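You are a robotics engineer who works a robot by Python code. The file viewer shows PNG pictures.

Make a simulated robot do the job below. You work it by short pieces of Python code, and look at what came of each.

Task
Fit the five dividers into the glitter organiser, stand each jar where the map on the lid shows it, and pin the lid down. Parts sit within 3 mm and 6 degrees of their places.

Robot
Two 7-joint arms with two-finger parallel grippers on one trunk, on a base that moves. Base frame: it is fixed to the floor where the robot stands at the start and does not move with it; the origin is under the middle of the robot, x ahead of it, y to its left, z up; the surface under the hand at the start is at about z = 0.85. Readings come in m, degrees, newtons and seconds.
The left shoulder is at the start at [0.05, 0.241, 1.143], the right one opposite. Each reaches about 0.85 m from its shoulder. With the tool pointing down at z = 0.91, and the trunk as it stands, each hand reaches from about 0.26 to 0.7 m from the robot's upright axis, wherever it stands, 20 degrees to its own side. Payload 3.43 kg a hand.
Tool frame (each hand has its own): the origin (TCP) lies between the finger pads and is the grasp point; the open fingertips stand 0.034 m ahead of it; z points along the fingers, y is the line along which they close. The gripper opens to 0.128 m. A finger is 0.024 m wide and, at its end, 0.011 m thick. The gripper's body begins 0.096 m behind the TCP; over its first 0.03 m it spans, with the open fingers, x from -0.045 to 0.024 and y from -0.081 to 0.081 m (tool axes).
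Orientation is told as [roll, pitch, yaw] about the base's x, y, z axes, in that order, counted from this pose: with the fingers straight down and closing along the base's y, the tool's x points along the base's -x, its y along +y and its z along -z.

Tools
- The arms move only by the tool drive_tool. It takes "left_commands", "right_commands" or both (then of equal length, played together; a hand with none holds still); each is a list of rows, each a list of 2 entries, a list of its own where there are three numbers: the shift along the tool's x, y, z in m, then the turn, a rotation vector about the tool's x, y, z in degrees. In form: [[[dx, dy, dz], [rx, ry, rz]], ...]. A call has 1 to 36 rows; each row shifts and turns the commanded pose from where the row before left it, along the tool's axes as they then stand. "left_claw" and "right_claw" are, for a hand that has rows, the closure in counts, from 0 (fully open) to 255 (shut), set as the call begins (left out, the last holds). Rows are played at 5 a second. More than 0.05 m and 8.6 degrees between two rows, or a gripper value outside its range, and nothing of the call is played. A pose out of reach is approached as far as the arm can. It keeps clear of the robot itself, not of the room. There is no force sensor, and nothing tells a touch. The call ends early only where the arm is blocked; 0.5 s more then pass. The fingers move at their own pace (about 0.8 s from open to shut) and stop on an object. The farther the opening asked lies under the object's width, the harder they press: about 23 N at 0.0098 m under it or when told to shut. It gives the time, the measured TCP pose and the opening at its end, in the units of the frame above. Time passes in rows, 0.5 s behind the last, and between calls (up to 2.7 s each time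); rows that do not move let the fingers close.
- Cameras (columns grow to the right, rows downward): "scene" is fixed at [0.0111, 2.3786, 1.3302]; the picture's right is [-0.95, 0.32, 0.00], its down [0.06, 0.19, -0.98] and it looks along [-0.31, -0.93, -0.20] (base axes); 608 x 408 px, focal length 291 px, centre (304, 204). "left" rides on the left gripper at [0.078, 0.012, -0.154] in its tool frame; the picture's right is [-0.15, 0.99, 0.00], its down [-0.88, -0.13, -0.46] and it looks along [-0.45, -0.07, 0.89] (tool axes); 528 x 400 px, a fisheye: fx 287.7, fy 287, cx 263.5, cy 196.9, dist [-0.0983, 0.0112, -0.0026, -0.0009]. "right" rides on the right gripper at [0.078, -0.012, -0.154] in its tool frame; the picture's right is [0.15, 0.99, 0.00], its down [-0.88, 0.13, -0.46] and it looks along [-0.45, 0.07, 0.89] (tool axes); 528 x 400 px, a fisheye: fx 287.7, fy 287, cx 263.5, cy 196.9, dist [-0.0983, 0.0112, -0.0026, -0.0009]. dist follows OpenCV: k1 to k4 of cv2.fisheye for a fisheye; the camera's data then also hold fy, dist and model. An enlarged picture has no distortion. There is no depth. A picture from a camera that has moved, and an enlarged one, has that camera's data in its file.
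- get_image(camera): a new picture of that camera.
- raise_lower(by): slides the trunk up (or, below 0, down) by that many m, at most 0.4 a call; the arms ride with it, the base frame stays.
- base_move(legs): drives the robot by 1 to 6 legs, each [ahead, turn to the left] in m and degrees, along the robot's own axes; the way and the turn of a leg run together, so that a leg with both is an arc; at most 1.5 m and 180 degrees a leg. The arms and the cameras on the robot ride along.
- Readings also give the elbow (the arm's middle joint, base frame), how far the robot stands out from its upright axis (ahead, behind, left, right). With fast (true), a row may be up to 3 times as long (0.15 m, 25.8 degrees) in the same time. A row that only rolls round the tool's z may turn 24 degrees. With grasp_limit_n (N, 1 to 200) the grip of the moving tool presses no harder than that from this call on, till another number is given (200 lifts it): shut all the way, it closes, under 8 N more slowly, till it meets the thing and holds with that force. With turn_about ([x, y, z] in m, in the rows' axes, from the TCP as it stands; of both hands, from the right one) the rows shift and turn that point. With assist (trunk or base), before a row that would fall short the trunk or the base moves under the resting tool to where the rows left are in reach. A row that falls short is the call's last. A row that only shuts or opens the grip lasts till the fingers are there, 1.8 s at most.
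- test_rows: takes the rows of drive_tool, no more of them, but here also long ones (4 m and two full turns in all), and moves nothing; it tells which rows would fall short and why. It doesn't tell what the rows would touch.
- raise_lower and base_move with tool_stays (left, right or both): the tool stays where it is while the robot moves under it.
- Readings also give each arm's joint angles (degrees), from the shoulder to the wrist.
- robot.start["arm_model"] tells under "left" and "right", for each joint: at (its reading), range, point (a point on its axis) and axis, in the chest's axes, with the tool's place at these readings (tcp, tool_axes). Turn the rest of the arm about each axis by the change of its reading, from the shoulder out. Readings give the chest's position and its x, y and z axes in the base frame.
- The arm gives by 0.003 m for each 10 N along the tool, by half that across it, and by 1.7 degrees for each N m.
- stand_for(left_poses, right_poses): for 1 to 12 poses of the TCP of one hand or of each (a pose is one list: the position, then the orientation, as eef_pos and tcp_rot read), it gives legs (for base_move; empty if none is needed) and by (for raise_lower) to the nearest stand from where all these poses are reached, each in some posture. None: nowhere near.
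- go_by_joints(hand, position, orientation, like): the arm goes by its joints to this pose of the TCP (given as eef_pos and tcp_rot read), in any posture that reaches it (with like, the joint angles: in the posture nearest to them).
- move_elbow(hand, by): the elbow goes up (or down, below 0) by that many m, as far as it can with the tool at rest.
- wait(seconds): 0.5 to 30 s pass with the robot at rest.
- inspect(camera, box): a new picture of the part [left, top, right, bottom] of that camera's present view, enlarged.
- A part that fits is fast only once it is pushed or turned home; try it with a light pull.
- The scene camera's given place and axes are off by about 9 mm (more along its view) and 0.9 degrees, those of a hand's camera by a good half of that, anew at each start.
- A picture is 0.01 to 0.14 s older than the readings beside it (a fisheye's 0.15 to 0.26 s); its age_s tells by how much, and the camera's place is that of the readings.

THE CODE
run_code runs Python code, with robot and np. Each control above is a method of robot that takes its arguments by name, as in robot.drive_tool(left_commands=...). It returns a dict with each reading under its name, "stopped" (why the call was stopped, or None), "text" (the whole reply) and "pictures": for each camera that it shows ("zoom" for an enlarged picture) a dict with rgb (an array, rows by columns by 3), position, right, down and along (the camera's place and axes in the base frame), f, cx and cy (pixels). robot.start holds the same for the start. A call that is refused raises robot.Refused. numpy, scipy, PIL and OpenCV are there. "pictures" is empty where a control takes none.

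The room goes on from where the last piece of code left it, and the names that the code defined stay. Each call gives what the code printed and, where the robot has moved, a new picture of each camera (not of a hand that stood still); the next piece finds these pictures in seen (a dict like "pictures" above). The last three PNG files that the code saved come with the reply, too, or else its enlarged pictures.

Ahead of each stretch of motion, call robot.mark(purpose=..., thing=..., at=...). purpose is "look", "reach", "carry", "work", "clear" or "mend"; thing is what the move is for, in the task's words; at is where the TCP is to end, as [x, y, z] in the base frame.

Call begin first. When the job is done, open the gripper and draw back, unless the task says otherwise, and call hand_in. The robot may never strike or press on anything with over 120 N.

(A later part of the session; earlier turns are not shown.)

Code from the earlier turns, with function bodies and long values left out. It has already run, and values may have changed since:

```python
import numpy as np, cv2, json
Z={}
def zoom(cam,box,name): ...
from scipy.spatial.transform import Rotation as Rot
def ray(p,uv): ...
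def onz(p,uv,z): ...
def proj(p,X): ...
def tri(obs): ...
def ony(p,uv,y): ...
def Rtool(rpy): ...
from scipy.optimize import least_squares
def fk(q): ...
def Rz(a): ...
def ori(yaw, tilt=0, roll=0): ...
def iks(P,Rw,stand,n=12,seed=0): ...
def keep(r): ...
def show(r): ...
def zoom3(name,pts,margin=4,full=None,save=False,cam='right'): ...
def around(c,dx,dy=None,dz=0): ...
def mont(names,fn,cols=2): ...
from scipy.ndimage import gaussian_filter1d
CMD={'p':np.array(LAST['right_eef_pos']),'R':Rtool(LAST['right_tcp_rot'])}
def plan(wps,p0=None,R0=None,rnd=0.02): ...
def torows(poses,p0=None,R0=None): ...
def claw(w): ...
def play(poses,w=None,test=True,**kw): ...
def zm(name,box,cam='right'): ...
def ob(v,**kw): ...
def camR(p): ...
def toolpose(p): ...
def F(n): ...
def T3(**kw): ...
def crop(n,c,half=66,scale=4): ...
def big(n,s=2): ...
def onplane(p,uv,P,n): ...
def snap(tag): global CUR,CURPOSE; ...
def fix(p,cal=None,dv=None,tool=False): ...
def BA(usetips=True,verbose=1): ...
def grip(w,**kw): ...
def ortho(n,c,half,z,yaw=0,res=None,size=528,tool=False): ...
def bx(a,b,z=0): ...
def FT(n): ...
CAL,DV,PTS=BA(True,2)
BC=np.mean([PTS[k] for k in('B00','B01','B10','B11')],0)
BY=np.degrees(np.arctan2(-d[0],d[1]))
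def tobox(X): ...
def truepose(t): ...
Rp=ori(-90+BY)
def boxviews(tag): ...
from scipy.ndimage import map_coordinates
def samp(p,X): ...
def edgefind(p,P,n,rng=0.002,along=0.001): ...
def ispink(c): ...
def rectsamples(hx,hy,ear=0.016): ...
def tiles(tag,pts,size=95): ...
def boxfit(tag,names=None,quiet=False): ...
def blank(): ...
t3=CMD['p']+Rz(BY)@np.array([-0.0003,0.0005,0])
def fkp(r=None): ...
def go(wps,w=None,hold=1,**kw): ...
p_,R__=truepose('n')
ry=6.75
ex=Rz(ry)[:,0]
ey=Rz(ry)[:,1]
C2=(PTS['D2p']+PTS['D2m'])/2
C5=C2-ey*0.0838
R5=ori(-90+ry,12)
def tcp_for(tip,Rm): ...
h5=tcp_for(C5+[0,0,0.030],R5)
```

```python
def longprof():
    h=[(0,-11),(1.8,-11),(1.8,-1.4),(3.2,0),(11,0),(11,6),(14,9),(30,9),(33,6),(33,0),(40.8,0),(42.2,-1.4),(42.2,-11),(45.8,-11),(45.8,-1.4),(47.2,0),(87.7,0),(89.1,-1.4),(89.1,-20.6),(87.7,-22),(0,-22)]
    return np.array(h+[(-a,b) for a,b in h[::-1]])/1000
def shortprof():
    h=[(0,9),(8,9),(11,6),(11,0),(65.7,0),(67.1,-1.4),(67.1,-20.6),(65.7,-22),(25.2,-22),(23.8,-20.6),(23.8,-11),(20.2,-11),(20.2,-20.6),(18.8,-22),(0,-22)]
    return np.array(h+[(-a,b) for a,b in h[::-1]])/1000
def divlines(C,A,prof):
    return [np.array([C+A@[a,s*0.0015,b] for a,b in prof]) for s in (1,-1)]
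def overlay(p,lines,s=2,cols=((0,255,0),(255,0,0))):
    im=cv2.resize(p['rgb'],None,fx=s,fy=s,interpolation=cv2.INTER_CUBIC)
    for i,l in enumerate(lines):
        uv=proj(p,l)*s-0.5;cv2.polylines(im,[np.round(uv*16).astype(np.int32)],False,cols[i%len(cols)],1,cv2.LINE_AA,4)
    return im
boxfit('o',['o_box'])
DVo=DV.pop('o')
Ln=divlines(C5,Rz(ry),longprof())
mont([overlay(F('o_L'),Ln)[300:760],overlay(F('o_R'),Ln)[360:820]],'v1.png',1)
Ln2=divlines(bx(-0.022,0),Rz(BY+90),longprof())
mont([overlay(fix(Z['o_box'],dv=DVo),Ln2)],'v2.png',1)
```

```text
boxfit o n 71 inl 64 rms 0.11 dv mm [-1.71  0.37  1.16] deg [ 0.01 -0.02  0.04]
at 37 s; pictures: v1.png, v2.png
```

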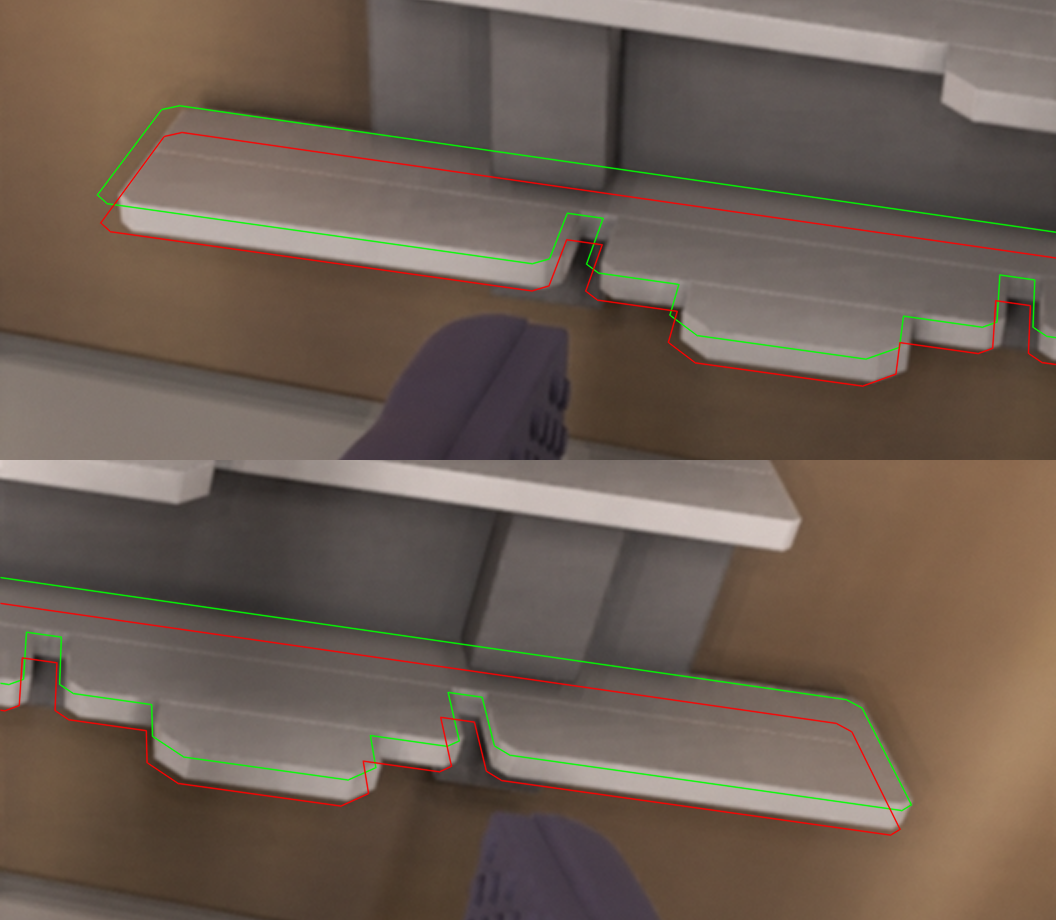

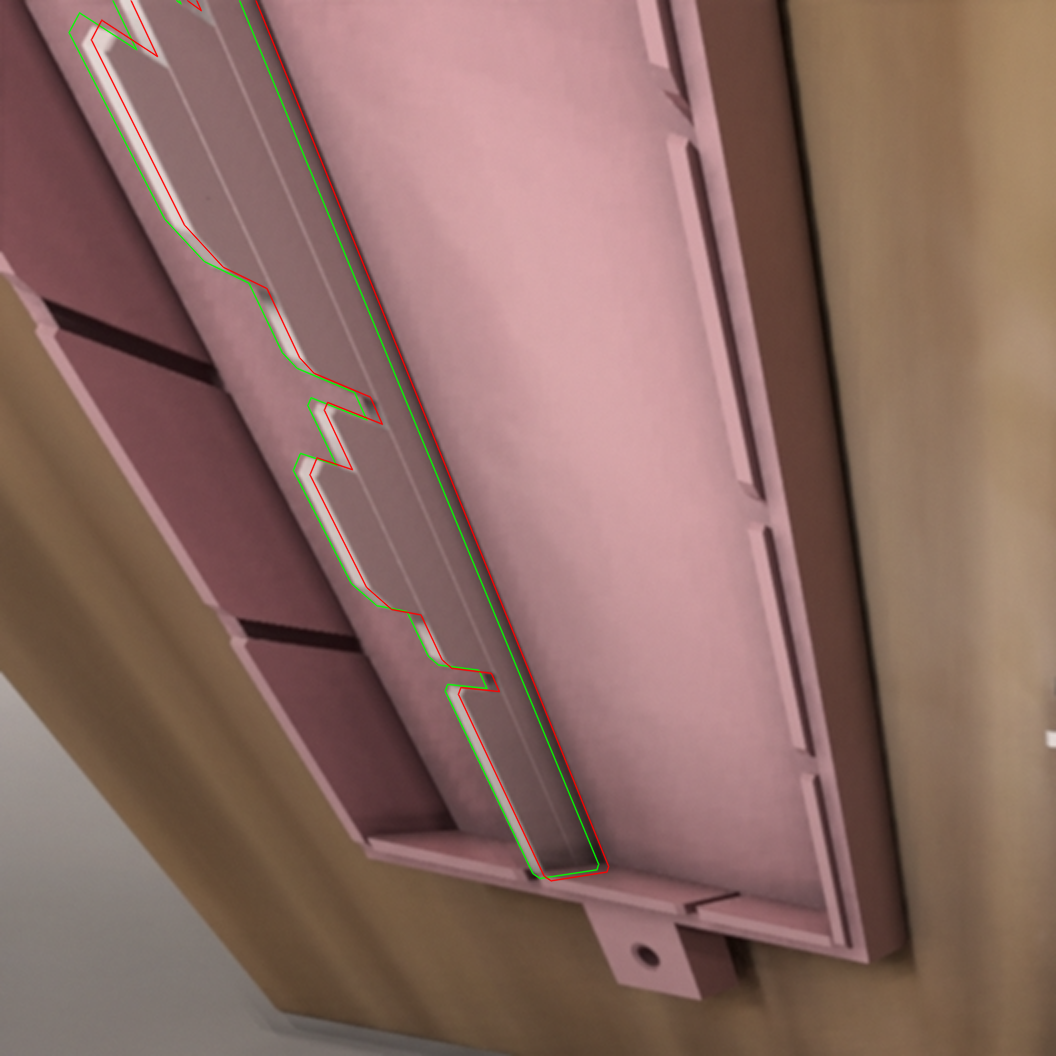

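```python
def segsamples(lines,step=0.002,minlen=0.0025,skip=None):
    P=[];T=[]
    for l in lines:
        for a,b in zip(l[:-1],l[1:]):
            d=np.linalg.norm(b-a)
            if d<minlen: continue
            n=max(1,int(d/step))
            for k in range(n):
                x=a+(b-a)*(k+0.5)/n
                if skip is None or not skip(x,(b-a)/d): P.append(x);T.append((b-a)/d)
    return np.array(P),np.array(T)
def imgedges(p,X,Tn,rng,thr=1.5):
    uv=proj(p,X);t=proj(p,X+Tn*1e-4)-uv;t/=np.linalg.norm(t,axis=1)[:,None];n=t[:,::-1]*[1,-1]
    s=np.arange(-rng-2,rng+2.01,0.5);a=np.array([-2,-1,0,1,2.])
    Q=uv[:,None,None]+s[None,:,None,None]*n[:,None,None]+a[None,None,:,None]*t[:,None,None]
    im=p['rgb'].astype(np.float32)
    v=np.stack([map_coordinates(im[...,c],[Q[...,1]-0.5,Q[...,0]-0.5],order=1,mode='nearest') for c in range(3)],-1).mean(2)
    gr=np.linalg.norm(gaussian_filter1d(v,2,axis=1,order=1,mode='nearest'),axis=2);i=gr.argmax(1)
    ok=(Q>1).all((1,2,3))&(Q<im.shape[0]-1).all((1,2,3))&(i>3)&(i<len(s)-4)&(gr.max(1)>thr)
    k=np.arange(len(i));ic=np.clip(i,1,len(s)-2);di=0.5*(gr[k,ic-1]-gr[k,ic+1])/(gr[k,ic-1]-2*gr[k,ic]+gr[k,ic+1]-1e-9)
    return ok,uv+n*(s[ic]+di*0.5)[:,None],n
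def fitobj(views,P,T,C,A,sig,picks=(),rngs=(5,3),thr=1.5,sel=None):
    """P,T in the object's frame; returns C,A"""
    def pose(d): return C+A@d[:3],A@Rot.from_rotvec(d[3:]).as_matrix()
    d=np.zeros(6);sig=np.array(sig,float)
    if picks:
        d=least_squares(lambda d:np.r_[np.concatenate([proj(p,pose(d)[0]+pose(d)[1]@np.array(x))[0]-uv for p,x,uv in picks]),d/sig],d,x_scale=1e-3).x
    for rng in rngs:
        c,a=pose(d);M=[]
        for p in views:
            ok,uv,n=imgedges(p,c+P@a.T,T@a.T,rng,thr)
            if sel is not None: ok&=sel(p,c,a)
            M.append((p,ok,uv[ok],n[ok]))
        def res(d):
            c,a=pose(d);return np.concatenate([((proj(p,c+P[ok]@a.T)-uv)*n).sum(1) for p,ok,uv,n in M if ok.any()])/0.7
        s=least_squares(lambda d:np.r_[res(d),d/sig],d,x_scale=1e-3,loss='cauchy');d=s.x
    rr=res(d)*0.7;sd=np.sqrt(np.diag(np.linalg.inv(s.jac.T@s.jac)))
    print('fit n',len(rr),'inl',int((abs(rr)<1.2).sum()),'rms px %.2f'%np.sqrt(np.mean(rr[abs(rr)<1.2]**2)),'d mm',np.round(d[:3]*1000,2),'+-',np.round(sd[:3]*1000,2),'deg',np.round(np.degrees(d[3:]),2))
    return pose(d)
def divsamples(prof,near,ends=False):
    ls=divlines(np.zeros(3),np.eye(3),prof)
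    def skip(x,t):
        if x[2]<-0.0205: return True
        if abs(x[0])>prof[:,0].max()-1e-4: return not(ends and x[1]*near>0)
        if x[1]*near<0 and abs(t[2])>0.3 and x[2]<0: return True
        return False
    return segsamples(ls,0.0015,0.0018,skip)
PL,TL=divsamples(longprof(),1)
oL,oR=F('o_L'),F('o_R')
picks=[(oL,(-.030,.0015,.009),(351.5,318.5)),(oL,(-.014,-.0015,.009),(436,341.5)),(oR,(.014,.0015,.009),(96,328.5)),(oR,(.030,-.0015,.009),(174,351.5)),(oL,(-.0472,-.0015,0),(269,293)),(oR,(.0877,-.0015,0),(444,365.5))]
C5f,A5f=fitobj([oL,oR,F('o_C')],PL,TL,C5,Rz(ry),[.003,.001,.001,.03,.002,.005],picks)
print(C5f,C5)
Ln=divlines(C5f,A5f,longprof())
mont([overlay(F('o_L'),Ln)[300:760],overlay(F('o_R'),Ln)[360:820]],'v1.png',1)
```

```text
fit n 464 inl 420 rms px 0.45 d mm [ 0.81 -0.23 -1.43] +- [0.03 0.1  0.17] deg [-0.42  0.03  0.06]
[ 0.7685 -0.2961  0.8773] [ 0.7676 -0.296   0.8787]
at 37 s; pictures: v1.png
```

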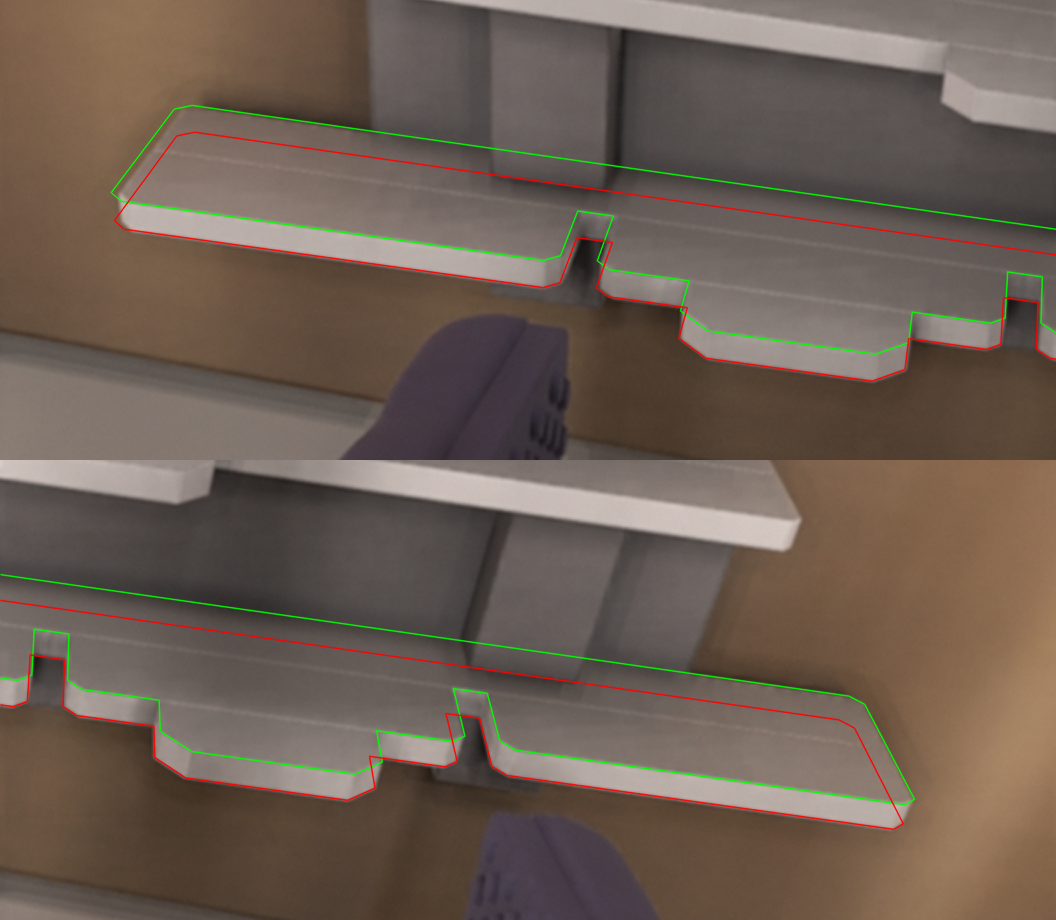

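```python
y5=np.degrees(np.arctan2(A5f[1,0],A5f[0,0]));R5=ori(-90+y5,12)
g5=tcp_for(C5f+[0,0,0.0008],R5)
robot.mark(purpose='reach',thing='long divider',at=list(g5))
r=go([(g5+[0,0,0.012],R5,0.012),(g5,R5,0.007)],hold=1)
r=grip(0)
snap('p');zm('p_L',[130,120,255,215]);zm('p_R',[270,130,400,225]);zm('p_C',[205,130,325,225])
mont(['p_L','p_R','p_C'],'v1.png',3)
```

```text
t 38.7 rows 6 pos [0.7668, -0.2885, 0.9103] rot [-0.1, -11.8, -83.3] open 0.076 err mm [-0.8  0.6 -1. ] deg [ 0.19  0.12 -0.13] 
   q [92.4, 88.0, -111.9, 41.7, -86.9, 74.2, -103.5] elbow [0.478, -0.1721, 1.2026] chest [0.072, 0.2118, 1.209]
t 39.9 rows 1 pos [0.7667, -0.2886, 0.9108] rot [-0.1, -11.8, -83.3] open 0.0649 err mm [-0.9  0.5 -0.5] deg [ 0.19  0.12 -0.13] 
   q [92.4, 88.0, -111.8, 41.8, -87.0, 74.3, -103.5] elbow [0.4756, -0.1729, 1.1995] chest [0.072, 0.2118, 1.209]
at 40 s; pictures: scene, right, v1.png
```

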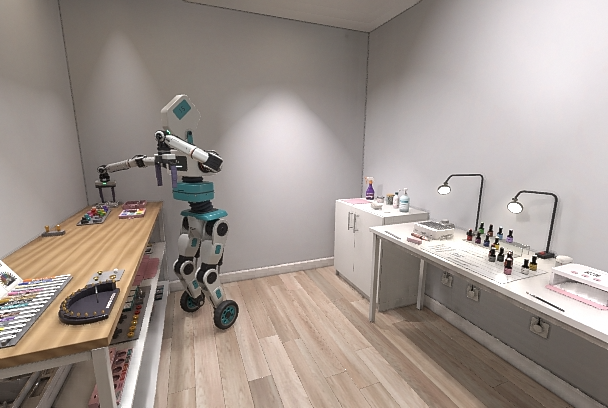

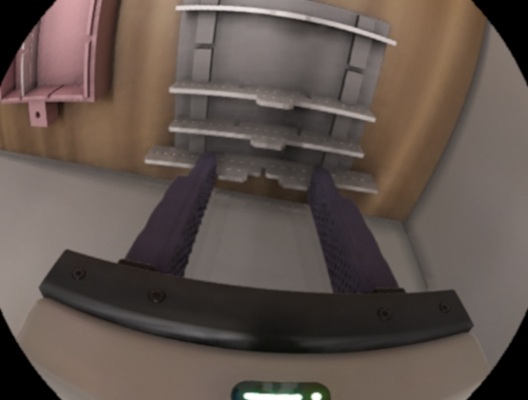

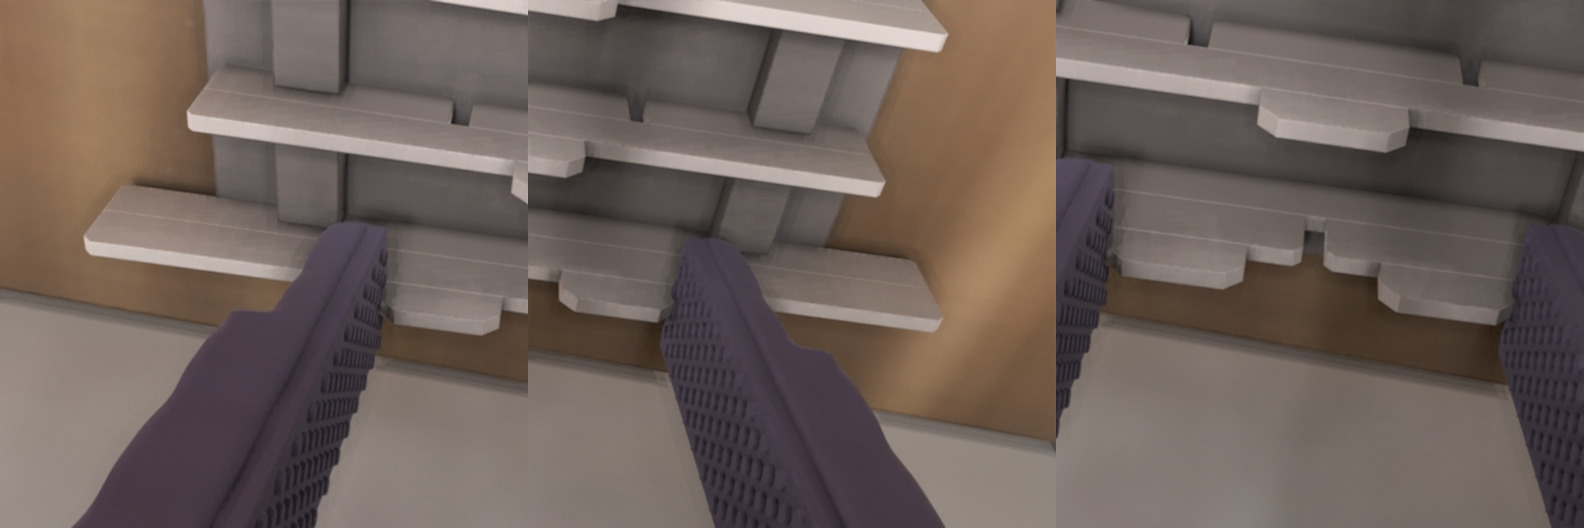

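```python
Rp5=ori(-180+BY,12);top=bx(0.022,0,0.0325);hv=tcp_for(top+[0,0,0.0008],Rp5)
robot.mark(purpose='carry',thing='long divider',at=list(hv-[0,0,0.0325]))
r=go([(g5+[0,0,0.016],R5,0.01),(g5+[-0.003,0.006,0.047],R5,0.02),(hv+[0.004,0,0.014],Rp5,0.035),(hv,Rp5,0.012)],hold=2)
snap('q');boxfit('q')
zm('q_L',[130,120,255,215]);zm('q_R',[270,130,400,225]);zm('q_C',[205,130,325,225])
p_,R__=truepose('q');A0=Rz(BY-90);C0=p_+R__[:,2]*0.034-[0,0,0.0008]
Cq,Aq=fitobj([F('q_L'),F('q_R'),F('q_C')],PL,TL,C0,A0,[.002,.001,.001,.03,.005,.01],rngs=(5,3),sel=lambda p,c,a:(np.abs(PL[:,0])<0.03)|(np.abs(PL[:,0])>0.06))
Ln=divlines(Cq,Aq,longprof());mont([overlay(F('q_L'),Ln)[250:760],overlay(F('q_R'),Ln)[330:840]],'v1.png',1)
for s in(1,-1): print('top',np.round(tobox(Cq+Aq@[s*0.0886,0,0])*1000,2),'bottom',np.round(tobox(Cq+Aq@[s*0.0886,0,-0.022])*1000,2))
```

```text
t 44.0 rows 20 pos [0.587, -0.1712, 0.9465] rot [0.2, -12.0, -176.6] open 0.0649 err mm [-1.6  2.   0.2] deg [-0.2  -0.01 -0.01] 
   q [92.6, 115.9, -96.6, 96.3, -88.6, 97.4, 15.3] elbow [0.3467, -0.245, 1.203] chest [0.0722, 0.2108, 1.2065]
boxfit q n 152 inl 152 rms 0.05 dv mm [-1.03  0.    0.4 ] deg [-0.01 -0.29 -0.07]
fit n 247 inl 242 rms px 0.29 d mm [-0.11  0.05  0.3 ] +- [0.03 0.22 0.33] deg [ 0.01 -0.01  0.04]
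top [ 21.25 -88.43  33.19] bottom [ 21.25 -88.43  11.19]
top [21.13 88.77 33.15] bottom [21.13 88.77 11.15]
at 44 s; pictures: scene, right, v1.png
```

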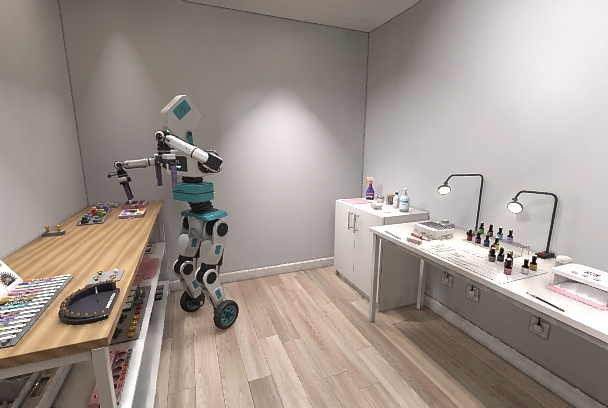

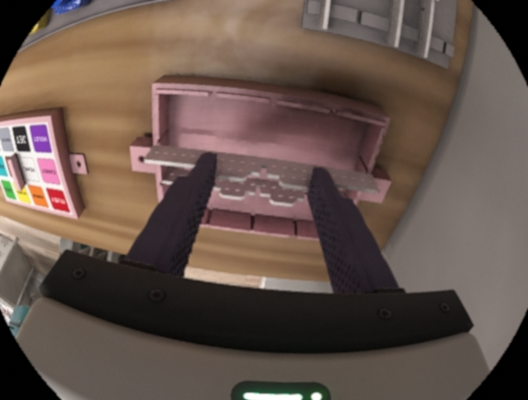

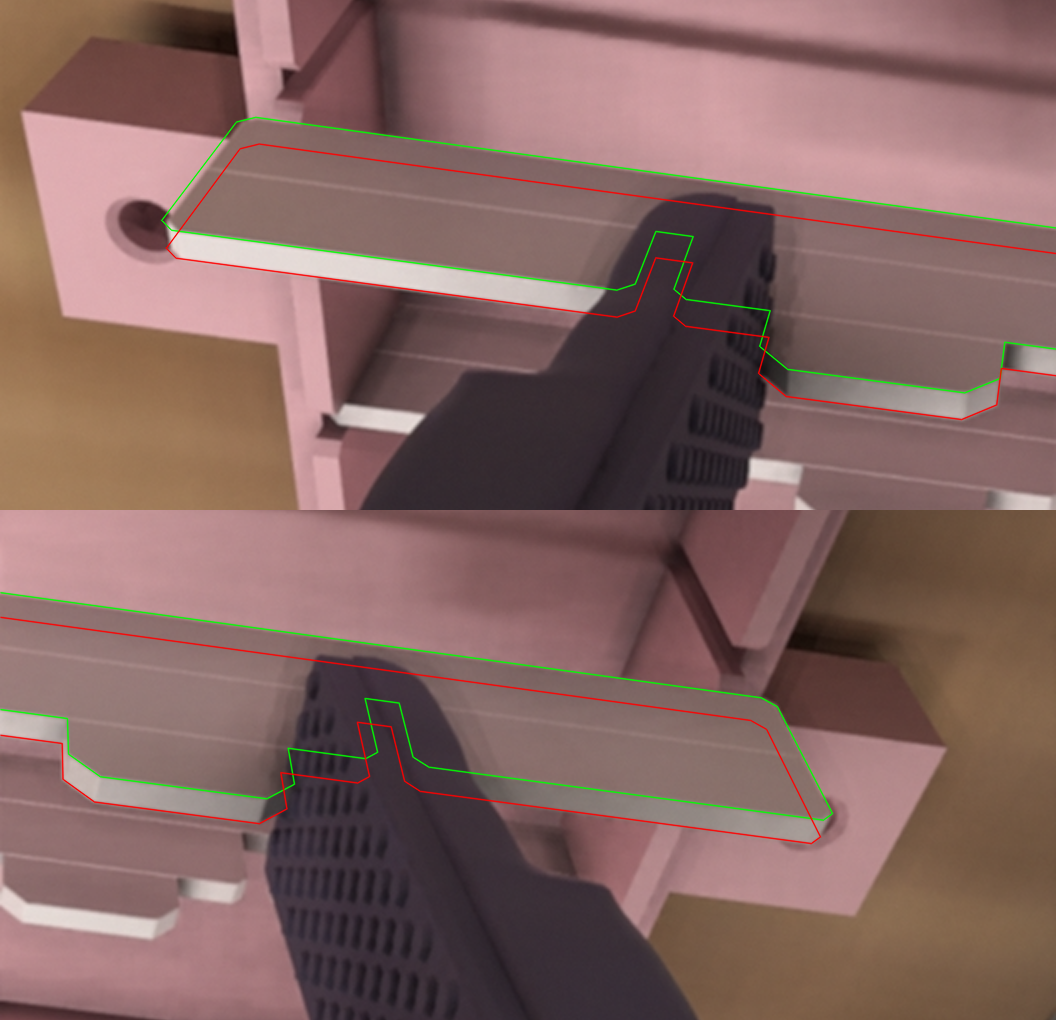

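```python
t2=CMD['p']+Rz(BY)@np.array([0.0008,-0.00017,0])
r=go([(t2+[0,0,-0.003],Rp5,0.006),(t2+[0,0,-0.014],Rp5,0.005)],hold=1)
def heldfit(tag):
    boxfit(tag);zm(tag+'_L',[130,120,255,215]);zm(tag+'_R',[270,130,400,225]);zm(tag+'_C',[205,130,325,225])
    p_,R__=truepose(tag);A0=Rz(BY-90);C0=p_+R__[:,2]*0.034-[0,0,0.0005]
    C,A=fitobj([F(tag+'_L'),F(tag+'_R'),F(tag+'_C')],PL,TL,C0,A0,[.002,.001,.001,.03,.005,.01],rngs=(5,3),sel=lambda p,c,a:(np.abs(PL[:,0])<0.03)|((np.abs(PL[:,0])>0.06)&(np.abs(PL[:,0])<0.08)))
    Ln=divlines(C,A,longprof());mont([overlay(F(tag+'_L'),Ln)[250:760],overlay(F(tag+'_R'),Ln)[330:840]],'v1.png',1)
    for s in(1,-1): print('top',np.round(tobox(C+A@[s*0.0886,0,0])*1000,2),'bottom',np.round(tobox(C+A@[s*0.0886,0,-0.022])*1000,2))
    return C,A
snap('r');C,A=heldfit('r')
if abs(tobox(C)[2]-0.0192)<0.0015 and abs(tobox(C)[0]-0.022)<0.001:
    robot.mark(purpose='work',thing='long divider',at=list(t2+[0,0,-0.036]))
    r=go([(t2+[0,0,-0.036],Rp5,0.005)],hold=1)
    snap('s');C,A=heldfit('s')
```

```text
t 45.1 rows 5 pos [0.5875, -0.1723, 0.9322] rot [0.2, -12.0, -176.6] open 0.0649 err mm [-1.9  1.  -0.1] deg [-0.2  -0.01 -0.01] 
   q [92.0, 115.5, -98.9, 95.7, -88.6, 94.6, 15.1] elbow [0.3476, -0.2448, 1.1986] chest [0.0722, 0.2108, 1.2065]
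boxfit r n 141 inl 135 rms 0.07 dv mm [-1.05 -0.48  1.35] deg [ 0.01 -0.47 -0.12]
fit n 230 inl 225 rms px 0.32 d mm [-0.07 -0.27 -0.47] +- [0.03 0.23 0.34] deg [ 0.25  0.08 -0.11]
top [ 21.56 -89.11  19.5 ] bottom [ 21.66 -89.07  -2.5 ]
top [21.9  88.09 19.76] bottom [22.   88.12 -2.24]
t 46.6 rows 7 pos [0.5885, -0.172, 0.9124] rot [0.1, -12.0, -176.5] open 0.0649 err mm [-0.9  1.3  2.1] deg [-0.1  -0.01  0.07] 
   q [91.2, 114.8, -102.1, 94.9, -88.4, 90.6, 14.7] elbow [0.3522, -0.245, 1.201] chest [0.072, 0.2117, 1.2074]
boxfit s n 95 inl 95 rms 0.06 dv mm [-1.15  0.32  2.97] deg [ 0.05 -0.19  0.05]
fit n 228 inl 225 rms px 0.30 d mm [-0.07 -0.25 -0.37] +- [0.04 0.24 0.35] deg [-0.11  0.04  0.16]
top [ 21.79 -88.3   -0.68] bottom [ 21.74 -88.29 -22.68]
top [21.28 88.89 -0.57] bottom [ 21.24  88.91 -22.57]
at 47 s; pictures: scene, right, v1.png
```

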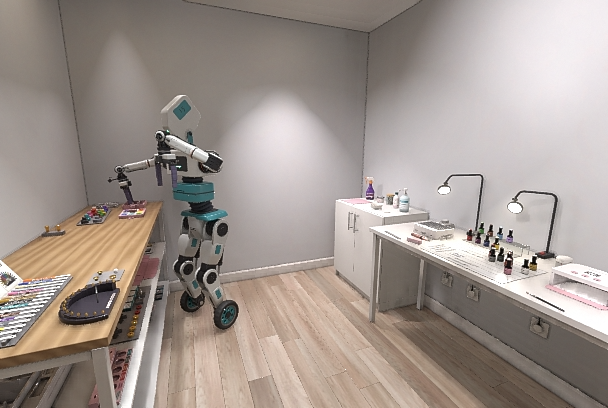

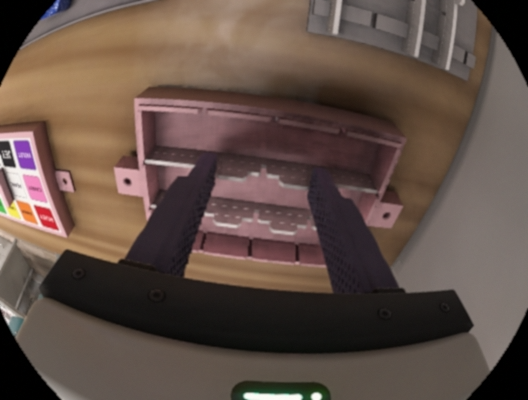

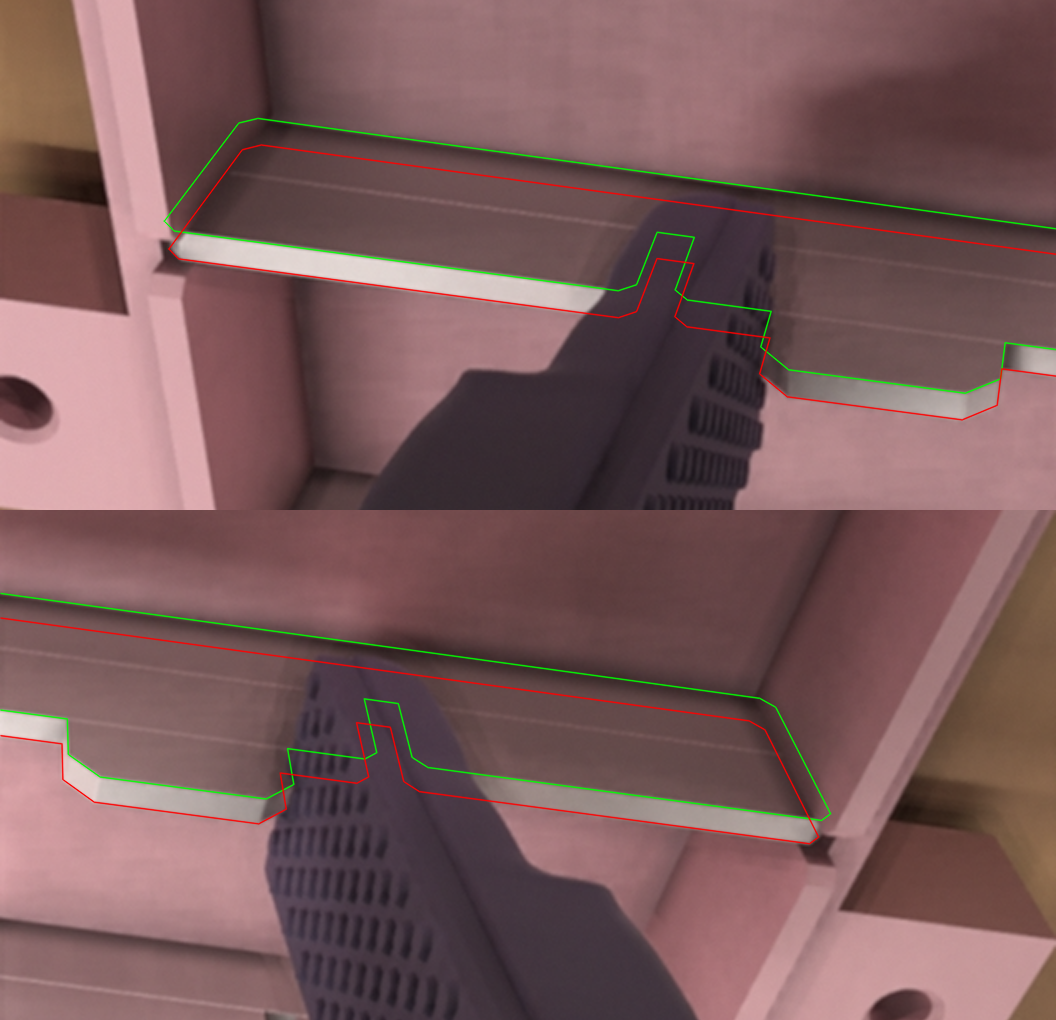

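```python
robot.mark(purpose='clear',thing='long divider',at=list(t2+[0,0,0.0]))
u=t2+[0,0,-0.0335]
r=play([(u,Rp5)]*3+plan([(t2+[0,0,0.005],Rp5,0.02)],u,Rp5),w=0.076)
DV['g']=np.zeros(6)
for nm,n,uv,z in [('D1 near','g_far',(62.5,335),0),('D3 near','g_far',(388,388),0),('D2 near','g_far',(251,218),0),('D1 far','g_mid',(56,414),-0.0014),('D3 far','g_mid',(416,457),-0.0014)]:
    X=onz(F(n),uv,0.8784+z);print(nm,X,np.round(Rz(6.8).T@(X-[0.7587,-0.2128,0])*1000,2))
PS,TS=divsamples(shortprof(),1)
DS={}
for k,off in (('D3',0.0558),('D4',0.0279)):
    C0=C5f+A5f[:,1]*off
    C,A=fitobj([F('o_L'),F('o_R'),F('o_C')],PS,TS,C0,A5f,[.002,.001,.0003,.03,.002,.005],rngs=(6,3));print(k,np.round(A5f.T@(C-C5f)*1000,2))
```

```text
t 48.2 rows 6 pos [0.5892, -0.1726, 0.9517] rot [0.1, -11.9, -176.5] open 0.0759 err mm [-0.2  0.7  0.4] deg [-0.09 -0.11  0.07] 
   q [91.9, 116.0, -95.0, 96.2, -88.0, 98.2, 15.2] elbow [0.3462, -0.2494, 1.1978] chest [0.0726, 0.2126, 1.2056]
D1 near [ 0.8214 -0.1775  0.8784] [ 66.45  27.61 878.4 ]
D3 near [ 0.8277 -0.2315  0.8784] [ 66.33 -26.74 878.4 ]
D2 near [ 0.8452 -0.2022  0.8784] [ 87.1    0.31 878.4 ]
D1 far [ 0.6895 -0.1925  0.877 ] [-66.34  28.39 877.  ]
D3 far [ 0.6989 -0.2757  0.877 ] [-66.78 -55.38 877.  ]
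fit n 145 inl 137 rms px 0.23 d mm [-0.07  0.01  0.1 ] +- [0.06 0.09 0.33] deg [-0.15 -0.01  0.08]
D3 [-0.07 55.81  0.1 ]
fit n 380 inl 358 rms px 0.22 d mm [ 0.09 -0.41 -0.91] +- [0.03 0.1  0.25] deg [-0.23 -0.19  0.11]
D4 [ 0.09 27.49 -0.91]
at 48 s; pictures: scene, right
```

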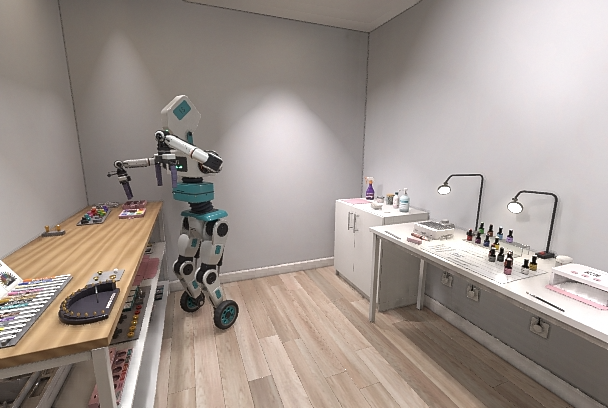

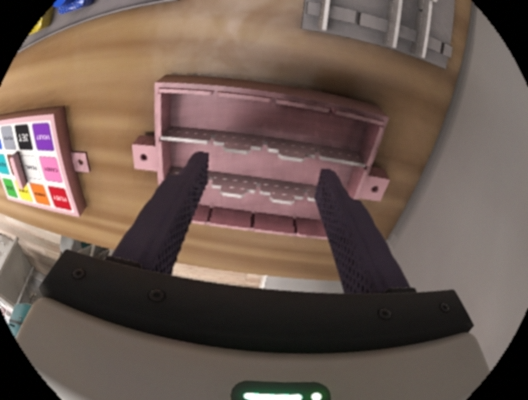

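```python
CR=np.array([0.7587,-0.2128,0.8784]);ey=Rz(6.7)[:,1]
def fetch_short(off,slot,roll=0,pre=()):
    Rg=ori(-173.3,0,roll);tip=CR+ey*off+[0,0,-0.0035]
    # the plate's top edge lies 10 mm behind the fingertips
    g=CR+ey*off+[0,0,-0.010]-Rg[:,2]*0.034
    robot.mark(purpose='reach',thing='short divider',at=list(g))
    up=-Rg[:,2]
    r=go(list(pre)+[(g+up*0.045+[-0.012,0,0],Rg,0.04),(g+up*0.026,Rg,0.018),(g,Rg,0.011)],w=0.018,hold=0)
    if r is None or r['stopped']: return
    r=grip(0)
    if not 0.0015<r['right_opening']<0.0045: print('odd opening');return
    Rq=ori(-180+BY);hv=bx(0,slot,0.009+0.006+0.012+0.034)
    robot.mark(purpose='carry',thing='short divider',at=list(bx(0,slot,0.024)))
    r=go([(g+up*0.016,Rg,0.012),(g+up*0.05+[-0.006,0,0],Rg,0.022),(hv+[0.012,0,0.012],Rq,0.04),(hv,Rq,0.012)],hold=2)
    return r
fetch_short(0.028,0.044)
snap('t');boxfit('t');zm('t_end',[250,50,310,110]);zm('t_tab',[240,110,310,180]);mont(['t_end','t_tab'],'v1.png')
```

```text
t 50.4 rows 9 pos [0.7545, -0.1834, 0.9008] rot [0.1, -0.2, -173.2] open 0.0183 err mm [-0.9  1.6 -1.6] deg [-0.12  0.19  0.1 ] 
   q [85.2, 91.7, -100.2, 58.6, -81.9, 77.4, -2.7] elbow [0.4583, -0.1853, 1.1995] chest [0.0727, 0.2125, 1.2057]
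t 51.1 rows 1 pos [0.7545, -0.1836, 0.9008] rot [0.1, -0.2, -173.2] open 0.0024 err mm [-0.9  1.4 -1.6] deg [-0.12  0.19  0.1 ] 
   q [85.1, 91.8, -100.2, 58.6, -81.9, 77.4, -2.7] elbow [0.4583, -0.1853, 1.1995] chest [0.0727, 0.2126, 1.2056]
t 54.3 rows 13 pos [0.5563, -0.1293, 0.94] rot [0.0, 0.0, -176.4] open 0.0023 err mm [-0.7  1.7 -0.8] deg [0.   0.   0.15] 
   q [94.2, 127.6, -98.0, 118.0, -94.6, 87.1, 25.4] elbow [0.2821, -0.2557, 1.1943] chest [0.0739, 0.2112, 1.2081]
boxfit t n 172 inl 172 rms 0.11 dv mm [-0.63  0.49 -0.39] deg [-0.   -0.15  0.13]
at 54 s; pictures: scene, right, v1.png
```

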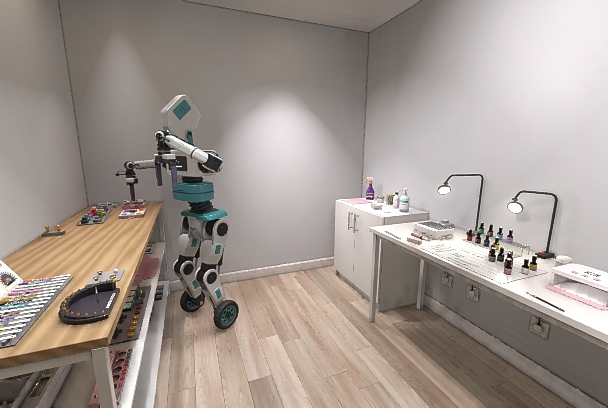

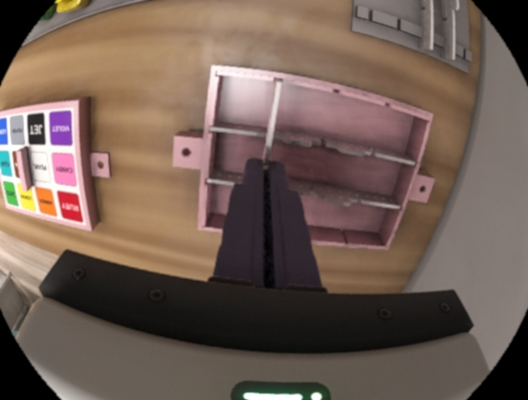

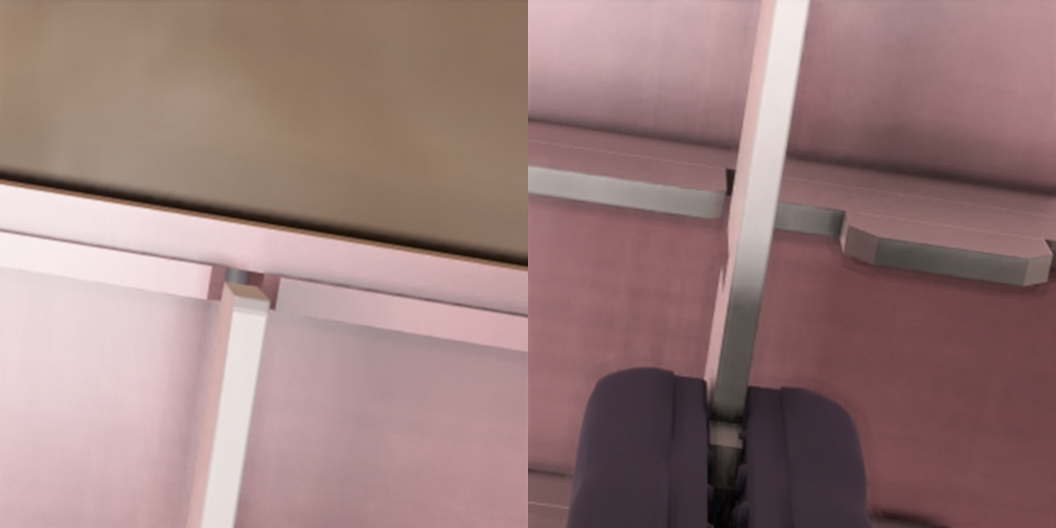

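```python
def shortpose(tag,uvtop,zt=0.024):
    e=onz(FT(tag+'_end'),uvtop,zt);c=e[0]-0.0652;p_,R__=truepose(tag)
    ends=[tobox(p_+R__@[c+s*0.0666,0,zt+0.022]) for s in(1,-1)]
    print('held: end',np.round(e*1000,2),'centre off %.2f'%(c*1000),'ends in box',[np.round(x*1000,2) for x in ends]);return ends
ends=shortpose('t',(249,310))
print('mouth',[np.round(tobox(onz(F('t_end'),uv,BC[2]+0.0045))*1000,2) for uv in [(213,266),(208,299),(280,278),(275,310)]])
print('long slot',[np.round(tobox(onz(F('t_tab'),uv,BC[2]+z))*1000,2) for uv,z in [((185,191),0),((183,217),0),((312,210),0),((349,238),0.009),((499,257),0.009)]])
print('tab',onz(FT('t_tab'),(198,434),0.018)*1000,onz(FT('t_tab'),(198,422),0.024)*1000)
```

```text
held: end [66.15 -0.42 24.  ] centre off 0.95 ends in box [array([67.08, 44.67, 14.79]), array([-66.12,  44.37,  14.43])]
mouth [array([67.26, 47.15,  4.5 ]), array([64.3 , 47.14,  4.5 ]), array([67.17, 40.54,  4.5 ]), array([64.29, 40.5 ,  4.5 ])]
long slot [array([23.21, 47.64,  0.  ]), array([20.39, 47.44,  0.  ]), array([23.19, 33.81,  0.  ]), array([23.08, 30.46,  9.  ]), array([23.4 , 14.62,  9.  ])]
tab [12.5541 -0.3757 18.    ] [11.4658 -0.1573 24.    ]
at 54 s; pictures: none, as the robot has not moved
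```

```python
def seat_short(tag,ends,slot,press=0.003):
    m=(ends[0]+ends[1])/2;d=ends[0]-ends[1];dy=np.degrees(np.arctan2(d[1],d[0]))
    Rq=Rz(-dy*0.7)@CMD['R'];t2=CMD['p']+Rz(BY)@np.array([-m[0],slot-m[1],0]);dz=m[2]+0.022+press
    robot.mark(purpose='work',thing='short divider',at=list(t2-[0,0,dz]))
    r=go([(t2-[0,0,0.005],Rq,0.007),(t2-[0,0,dz],Rq,0.0055)],hold=1)
    snap(tag);boxfit(tag);zm(tag+'_end',[250,50,310,110]);zm(tag+'_tab',[240,110,310,180]);mont([tag+'_end',tag+'_tab'],'v1.png')
seat_short('u',ends,0.044);shortpose('u',(249,310))
```

```text
t 56.4 rows 10 pos [0.556, -0.1296, 0.9028] rot [0.0, 0.0, -176.4] open 0.0023 err mm [-0.5  2.   1.7] deg [0.   0.   0.23] 
   q [93.5, 126.8, -104.4, 116.7, -97.2, 80.8, 25.4] elbow [0.2902, -0.2585, 1.1904] chest [0.0722, 0.2117, 1.2063]
boxfit u n 177 inl 166 rms 0.05 dv mm [-0.23  0.43  3.06] deg [-0.04 -0.07  0.21]
held: end [66.15 -0.42 24.  ] centre off 0.95 ends in box [array([ 66.92,  44.03, -21.47]), array([-66.28,  43.74, -21.63])]
at 56 s; pictures: scene, right, v1.png
```

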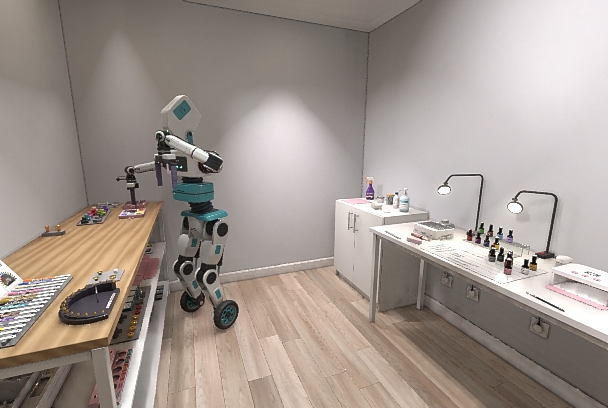

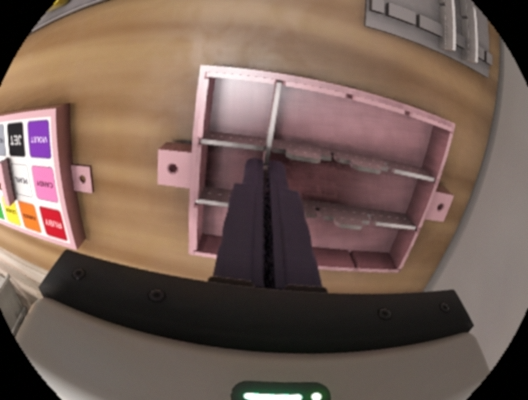

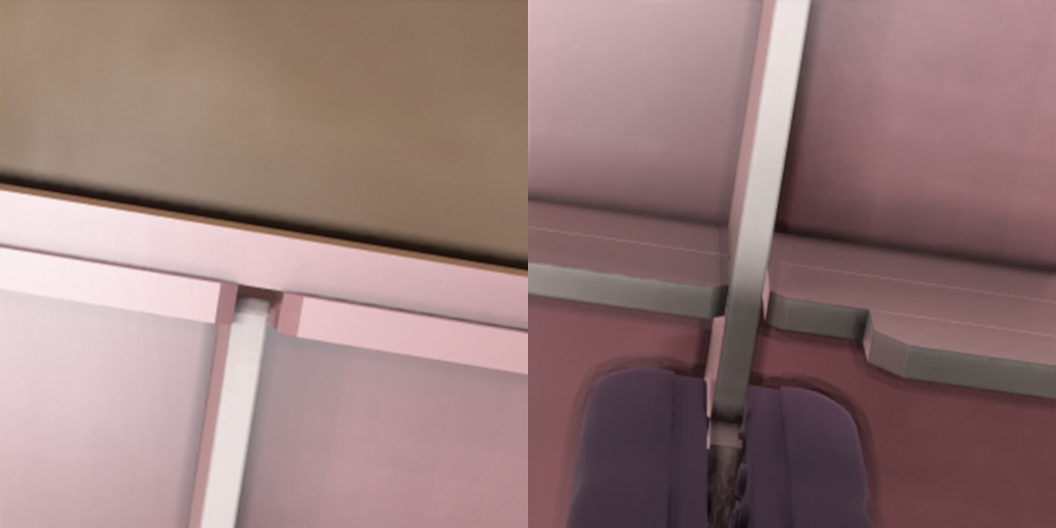

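```python
def release(w,thing,relief=0.0025):
    p=CMD['p']+[0,0,relief];robot.mark(purpose='clear',thing=thing,at=list(p))
    return play([(p,CMD['R'].copy())]*3,w=w,test=False)
release(0.018,'short divider')
fetch_short(-0.0277,0.0,pre=[(CMD['p']+[0,0,0.04],CMD['R'].copy(),0.02)])
snap('v');boxfit('v');zm('v_end',[250,50,310,110]);zm('v_tab',[240,110,310,180]);mont(['v_end','v_tab'],'v1.png')
```

```text
t 57.1 rows 3 pos [0.5555, -0.1315, 0.9038] rot [0.0, -0.1, -176.4] open 0.0182 err mm [-1.   0.1  0.2] deg [-0.01  0.1   0.23] 
   q [93.5, 127.0, -104.3, 116.8, -97.1, 80.8, 25.2] elbow [0.285, -0.2556, 1.1913] chest [0.0726, 0.2113, 1.2061]
t 60.2 rows 13 pos [0.7596, -0.2395, 0.9022] rot [-0.2, 0.0, -173.4] open 0.0182 err mm [-2.3  0.8 -0.2] deg [ 0.2   0.02 -0.1 ] 
   q [86.5, 88.0, -106.0, 41.9, -75.2, 77.1, -16.2] elbow [0.4761, -0.1707, 1.2002] chest [0.0729, 0.2121, 1.2078]
t 60.9 rows 1 pos [0.7597, -0.2395, 0.9021] rot [-0.2, 0.0, -173.4] open 0.0023 err mm [-2.2  0.8 -0.3] deg [ 0.2   0.02 -0.1 ] 
   q [86.4, 88.0, -106.0, 41.9, -75.2, 77.1, -16.2] elbow [0.4761, -0.1707, 1.2002] chest [0.0729, 0.2121, 1.2078]
t 63.6 rows 13 pos [0.5567, -0.1727, 0.9406] rot [-0.1, 0.1, -176.5] open 0.0023 err mm [-2.9  2.2 -0.2] deg [ 0.11 -0.09  0.05] 
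   q [97.4, 130.8, -98.5, 111.9, -95.5, 89.0, 16.1] elbow [0.2663, -0.2572, 1.1796] chest [0.0729, 0.2122, 1.211]
boxfit v n 194 inl 194 rms 0.06 dv mm [-1.52  0.29  0.85] deg [ 0.14 -0.3   0.14]
at 64 s; pictures: scene, right, v1.png
```

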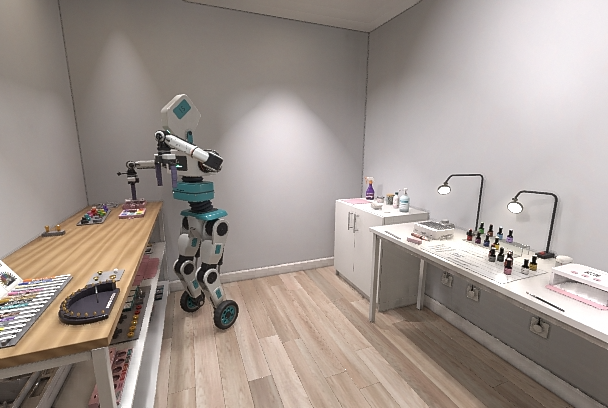

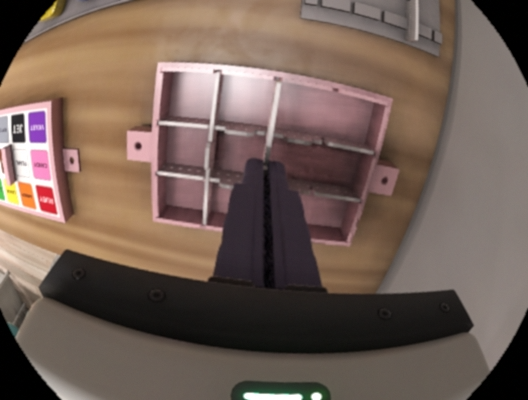

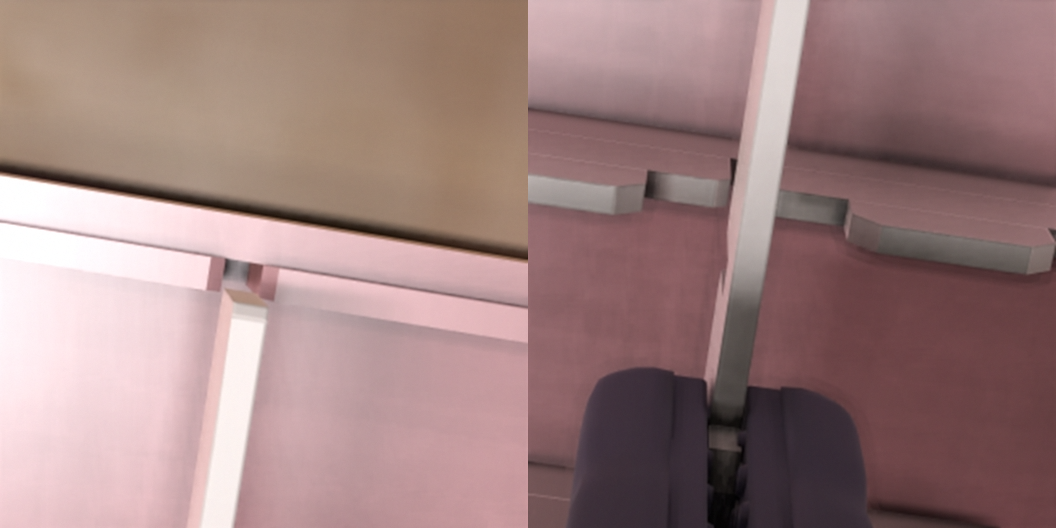

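```python
ends=shortpose('v',(248,317))
print('mouth',[np.round(tobox(onz(F('v_end'),uv,BC[2]+0.0045))*1000,2) for uv in [(211,256),(207,290),(278,267),(274,301)]])
seat_short('w',ends,0.0);shortpose('w',(248,317))
```

```text
held: end [65.62 -0.41 24.  ] centre off 0.42 ends in box [array([65.76,  0.65, 16.2 ]), array([-67.43,   0.32,  15.49])]
mouth [array([67.31,  3.44,  4.5 ]), array([64.26,  3.33,  4.5 ]), array([67.31, -3.18,  4.5 ]), array([64.25, -3.34,  4.5 ])]
t 65.7 rows 10 pos [0.5583, -0.1752, 0.9045] rot [0.0, 0.0, -176.5] open 0.0023 err mm [-2.2  0.2  4.6] deg [0.   0.   0.15] 
   q [98.0, 129.9, -105.7, 110.1, -98.1, 82.9, 16.0] elbow [0.2736, -0.255, 1.1789] chest [0.072, 0.2125, 1.2097]
boxfit w n 157 inl 156 rms 0.03 dv mm [-1.06 -0.02  4.77] deg [ 0.18 -0.17  0.23]
held: end [65.62 -0.41 24.  ] centre off 0.42 ends in box [array([ 66.94,  -0.15, -20.87]), array([-66.26,  -0.44, -21.29])]
at 66 s; pictures: scene, right, v1.png
```

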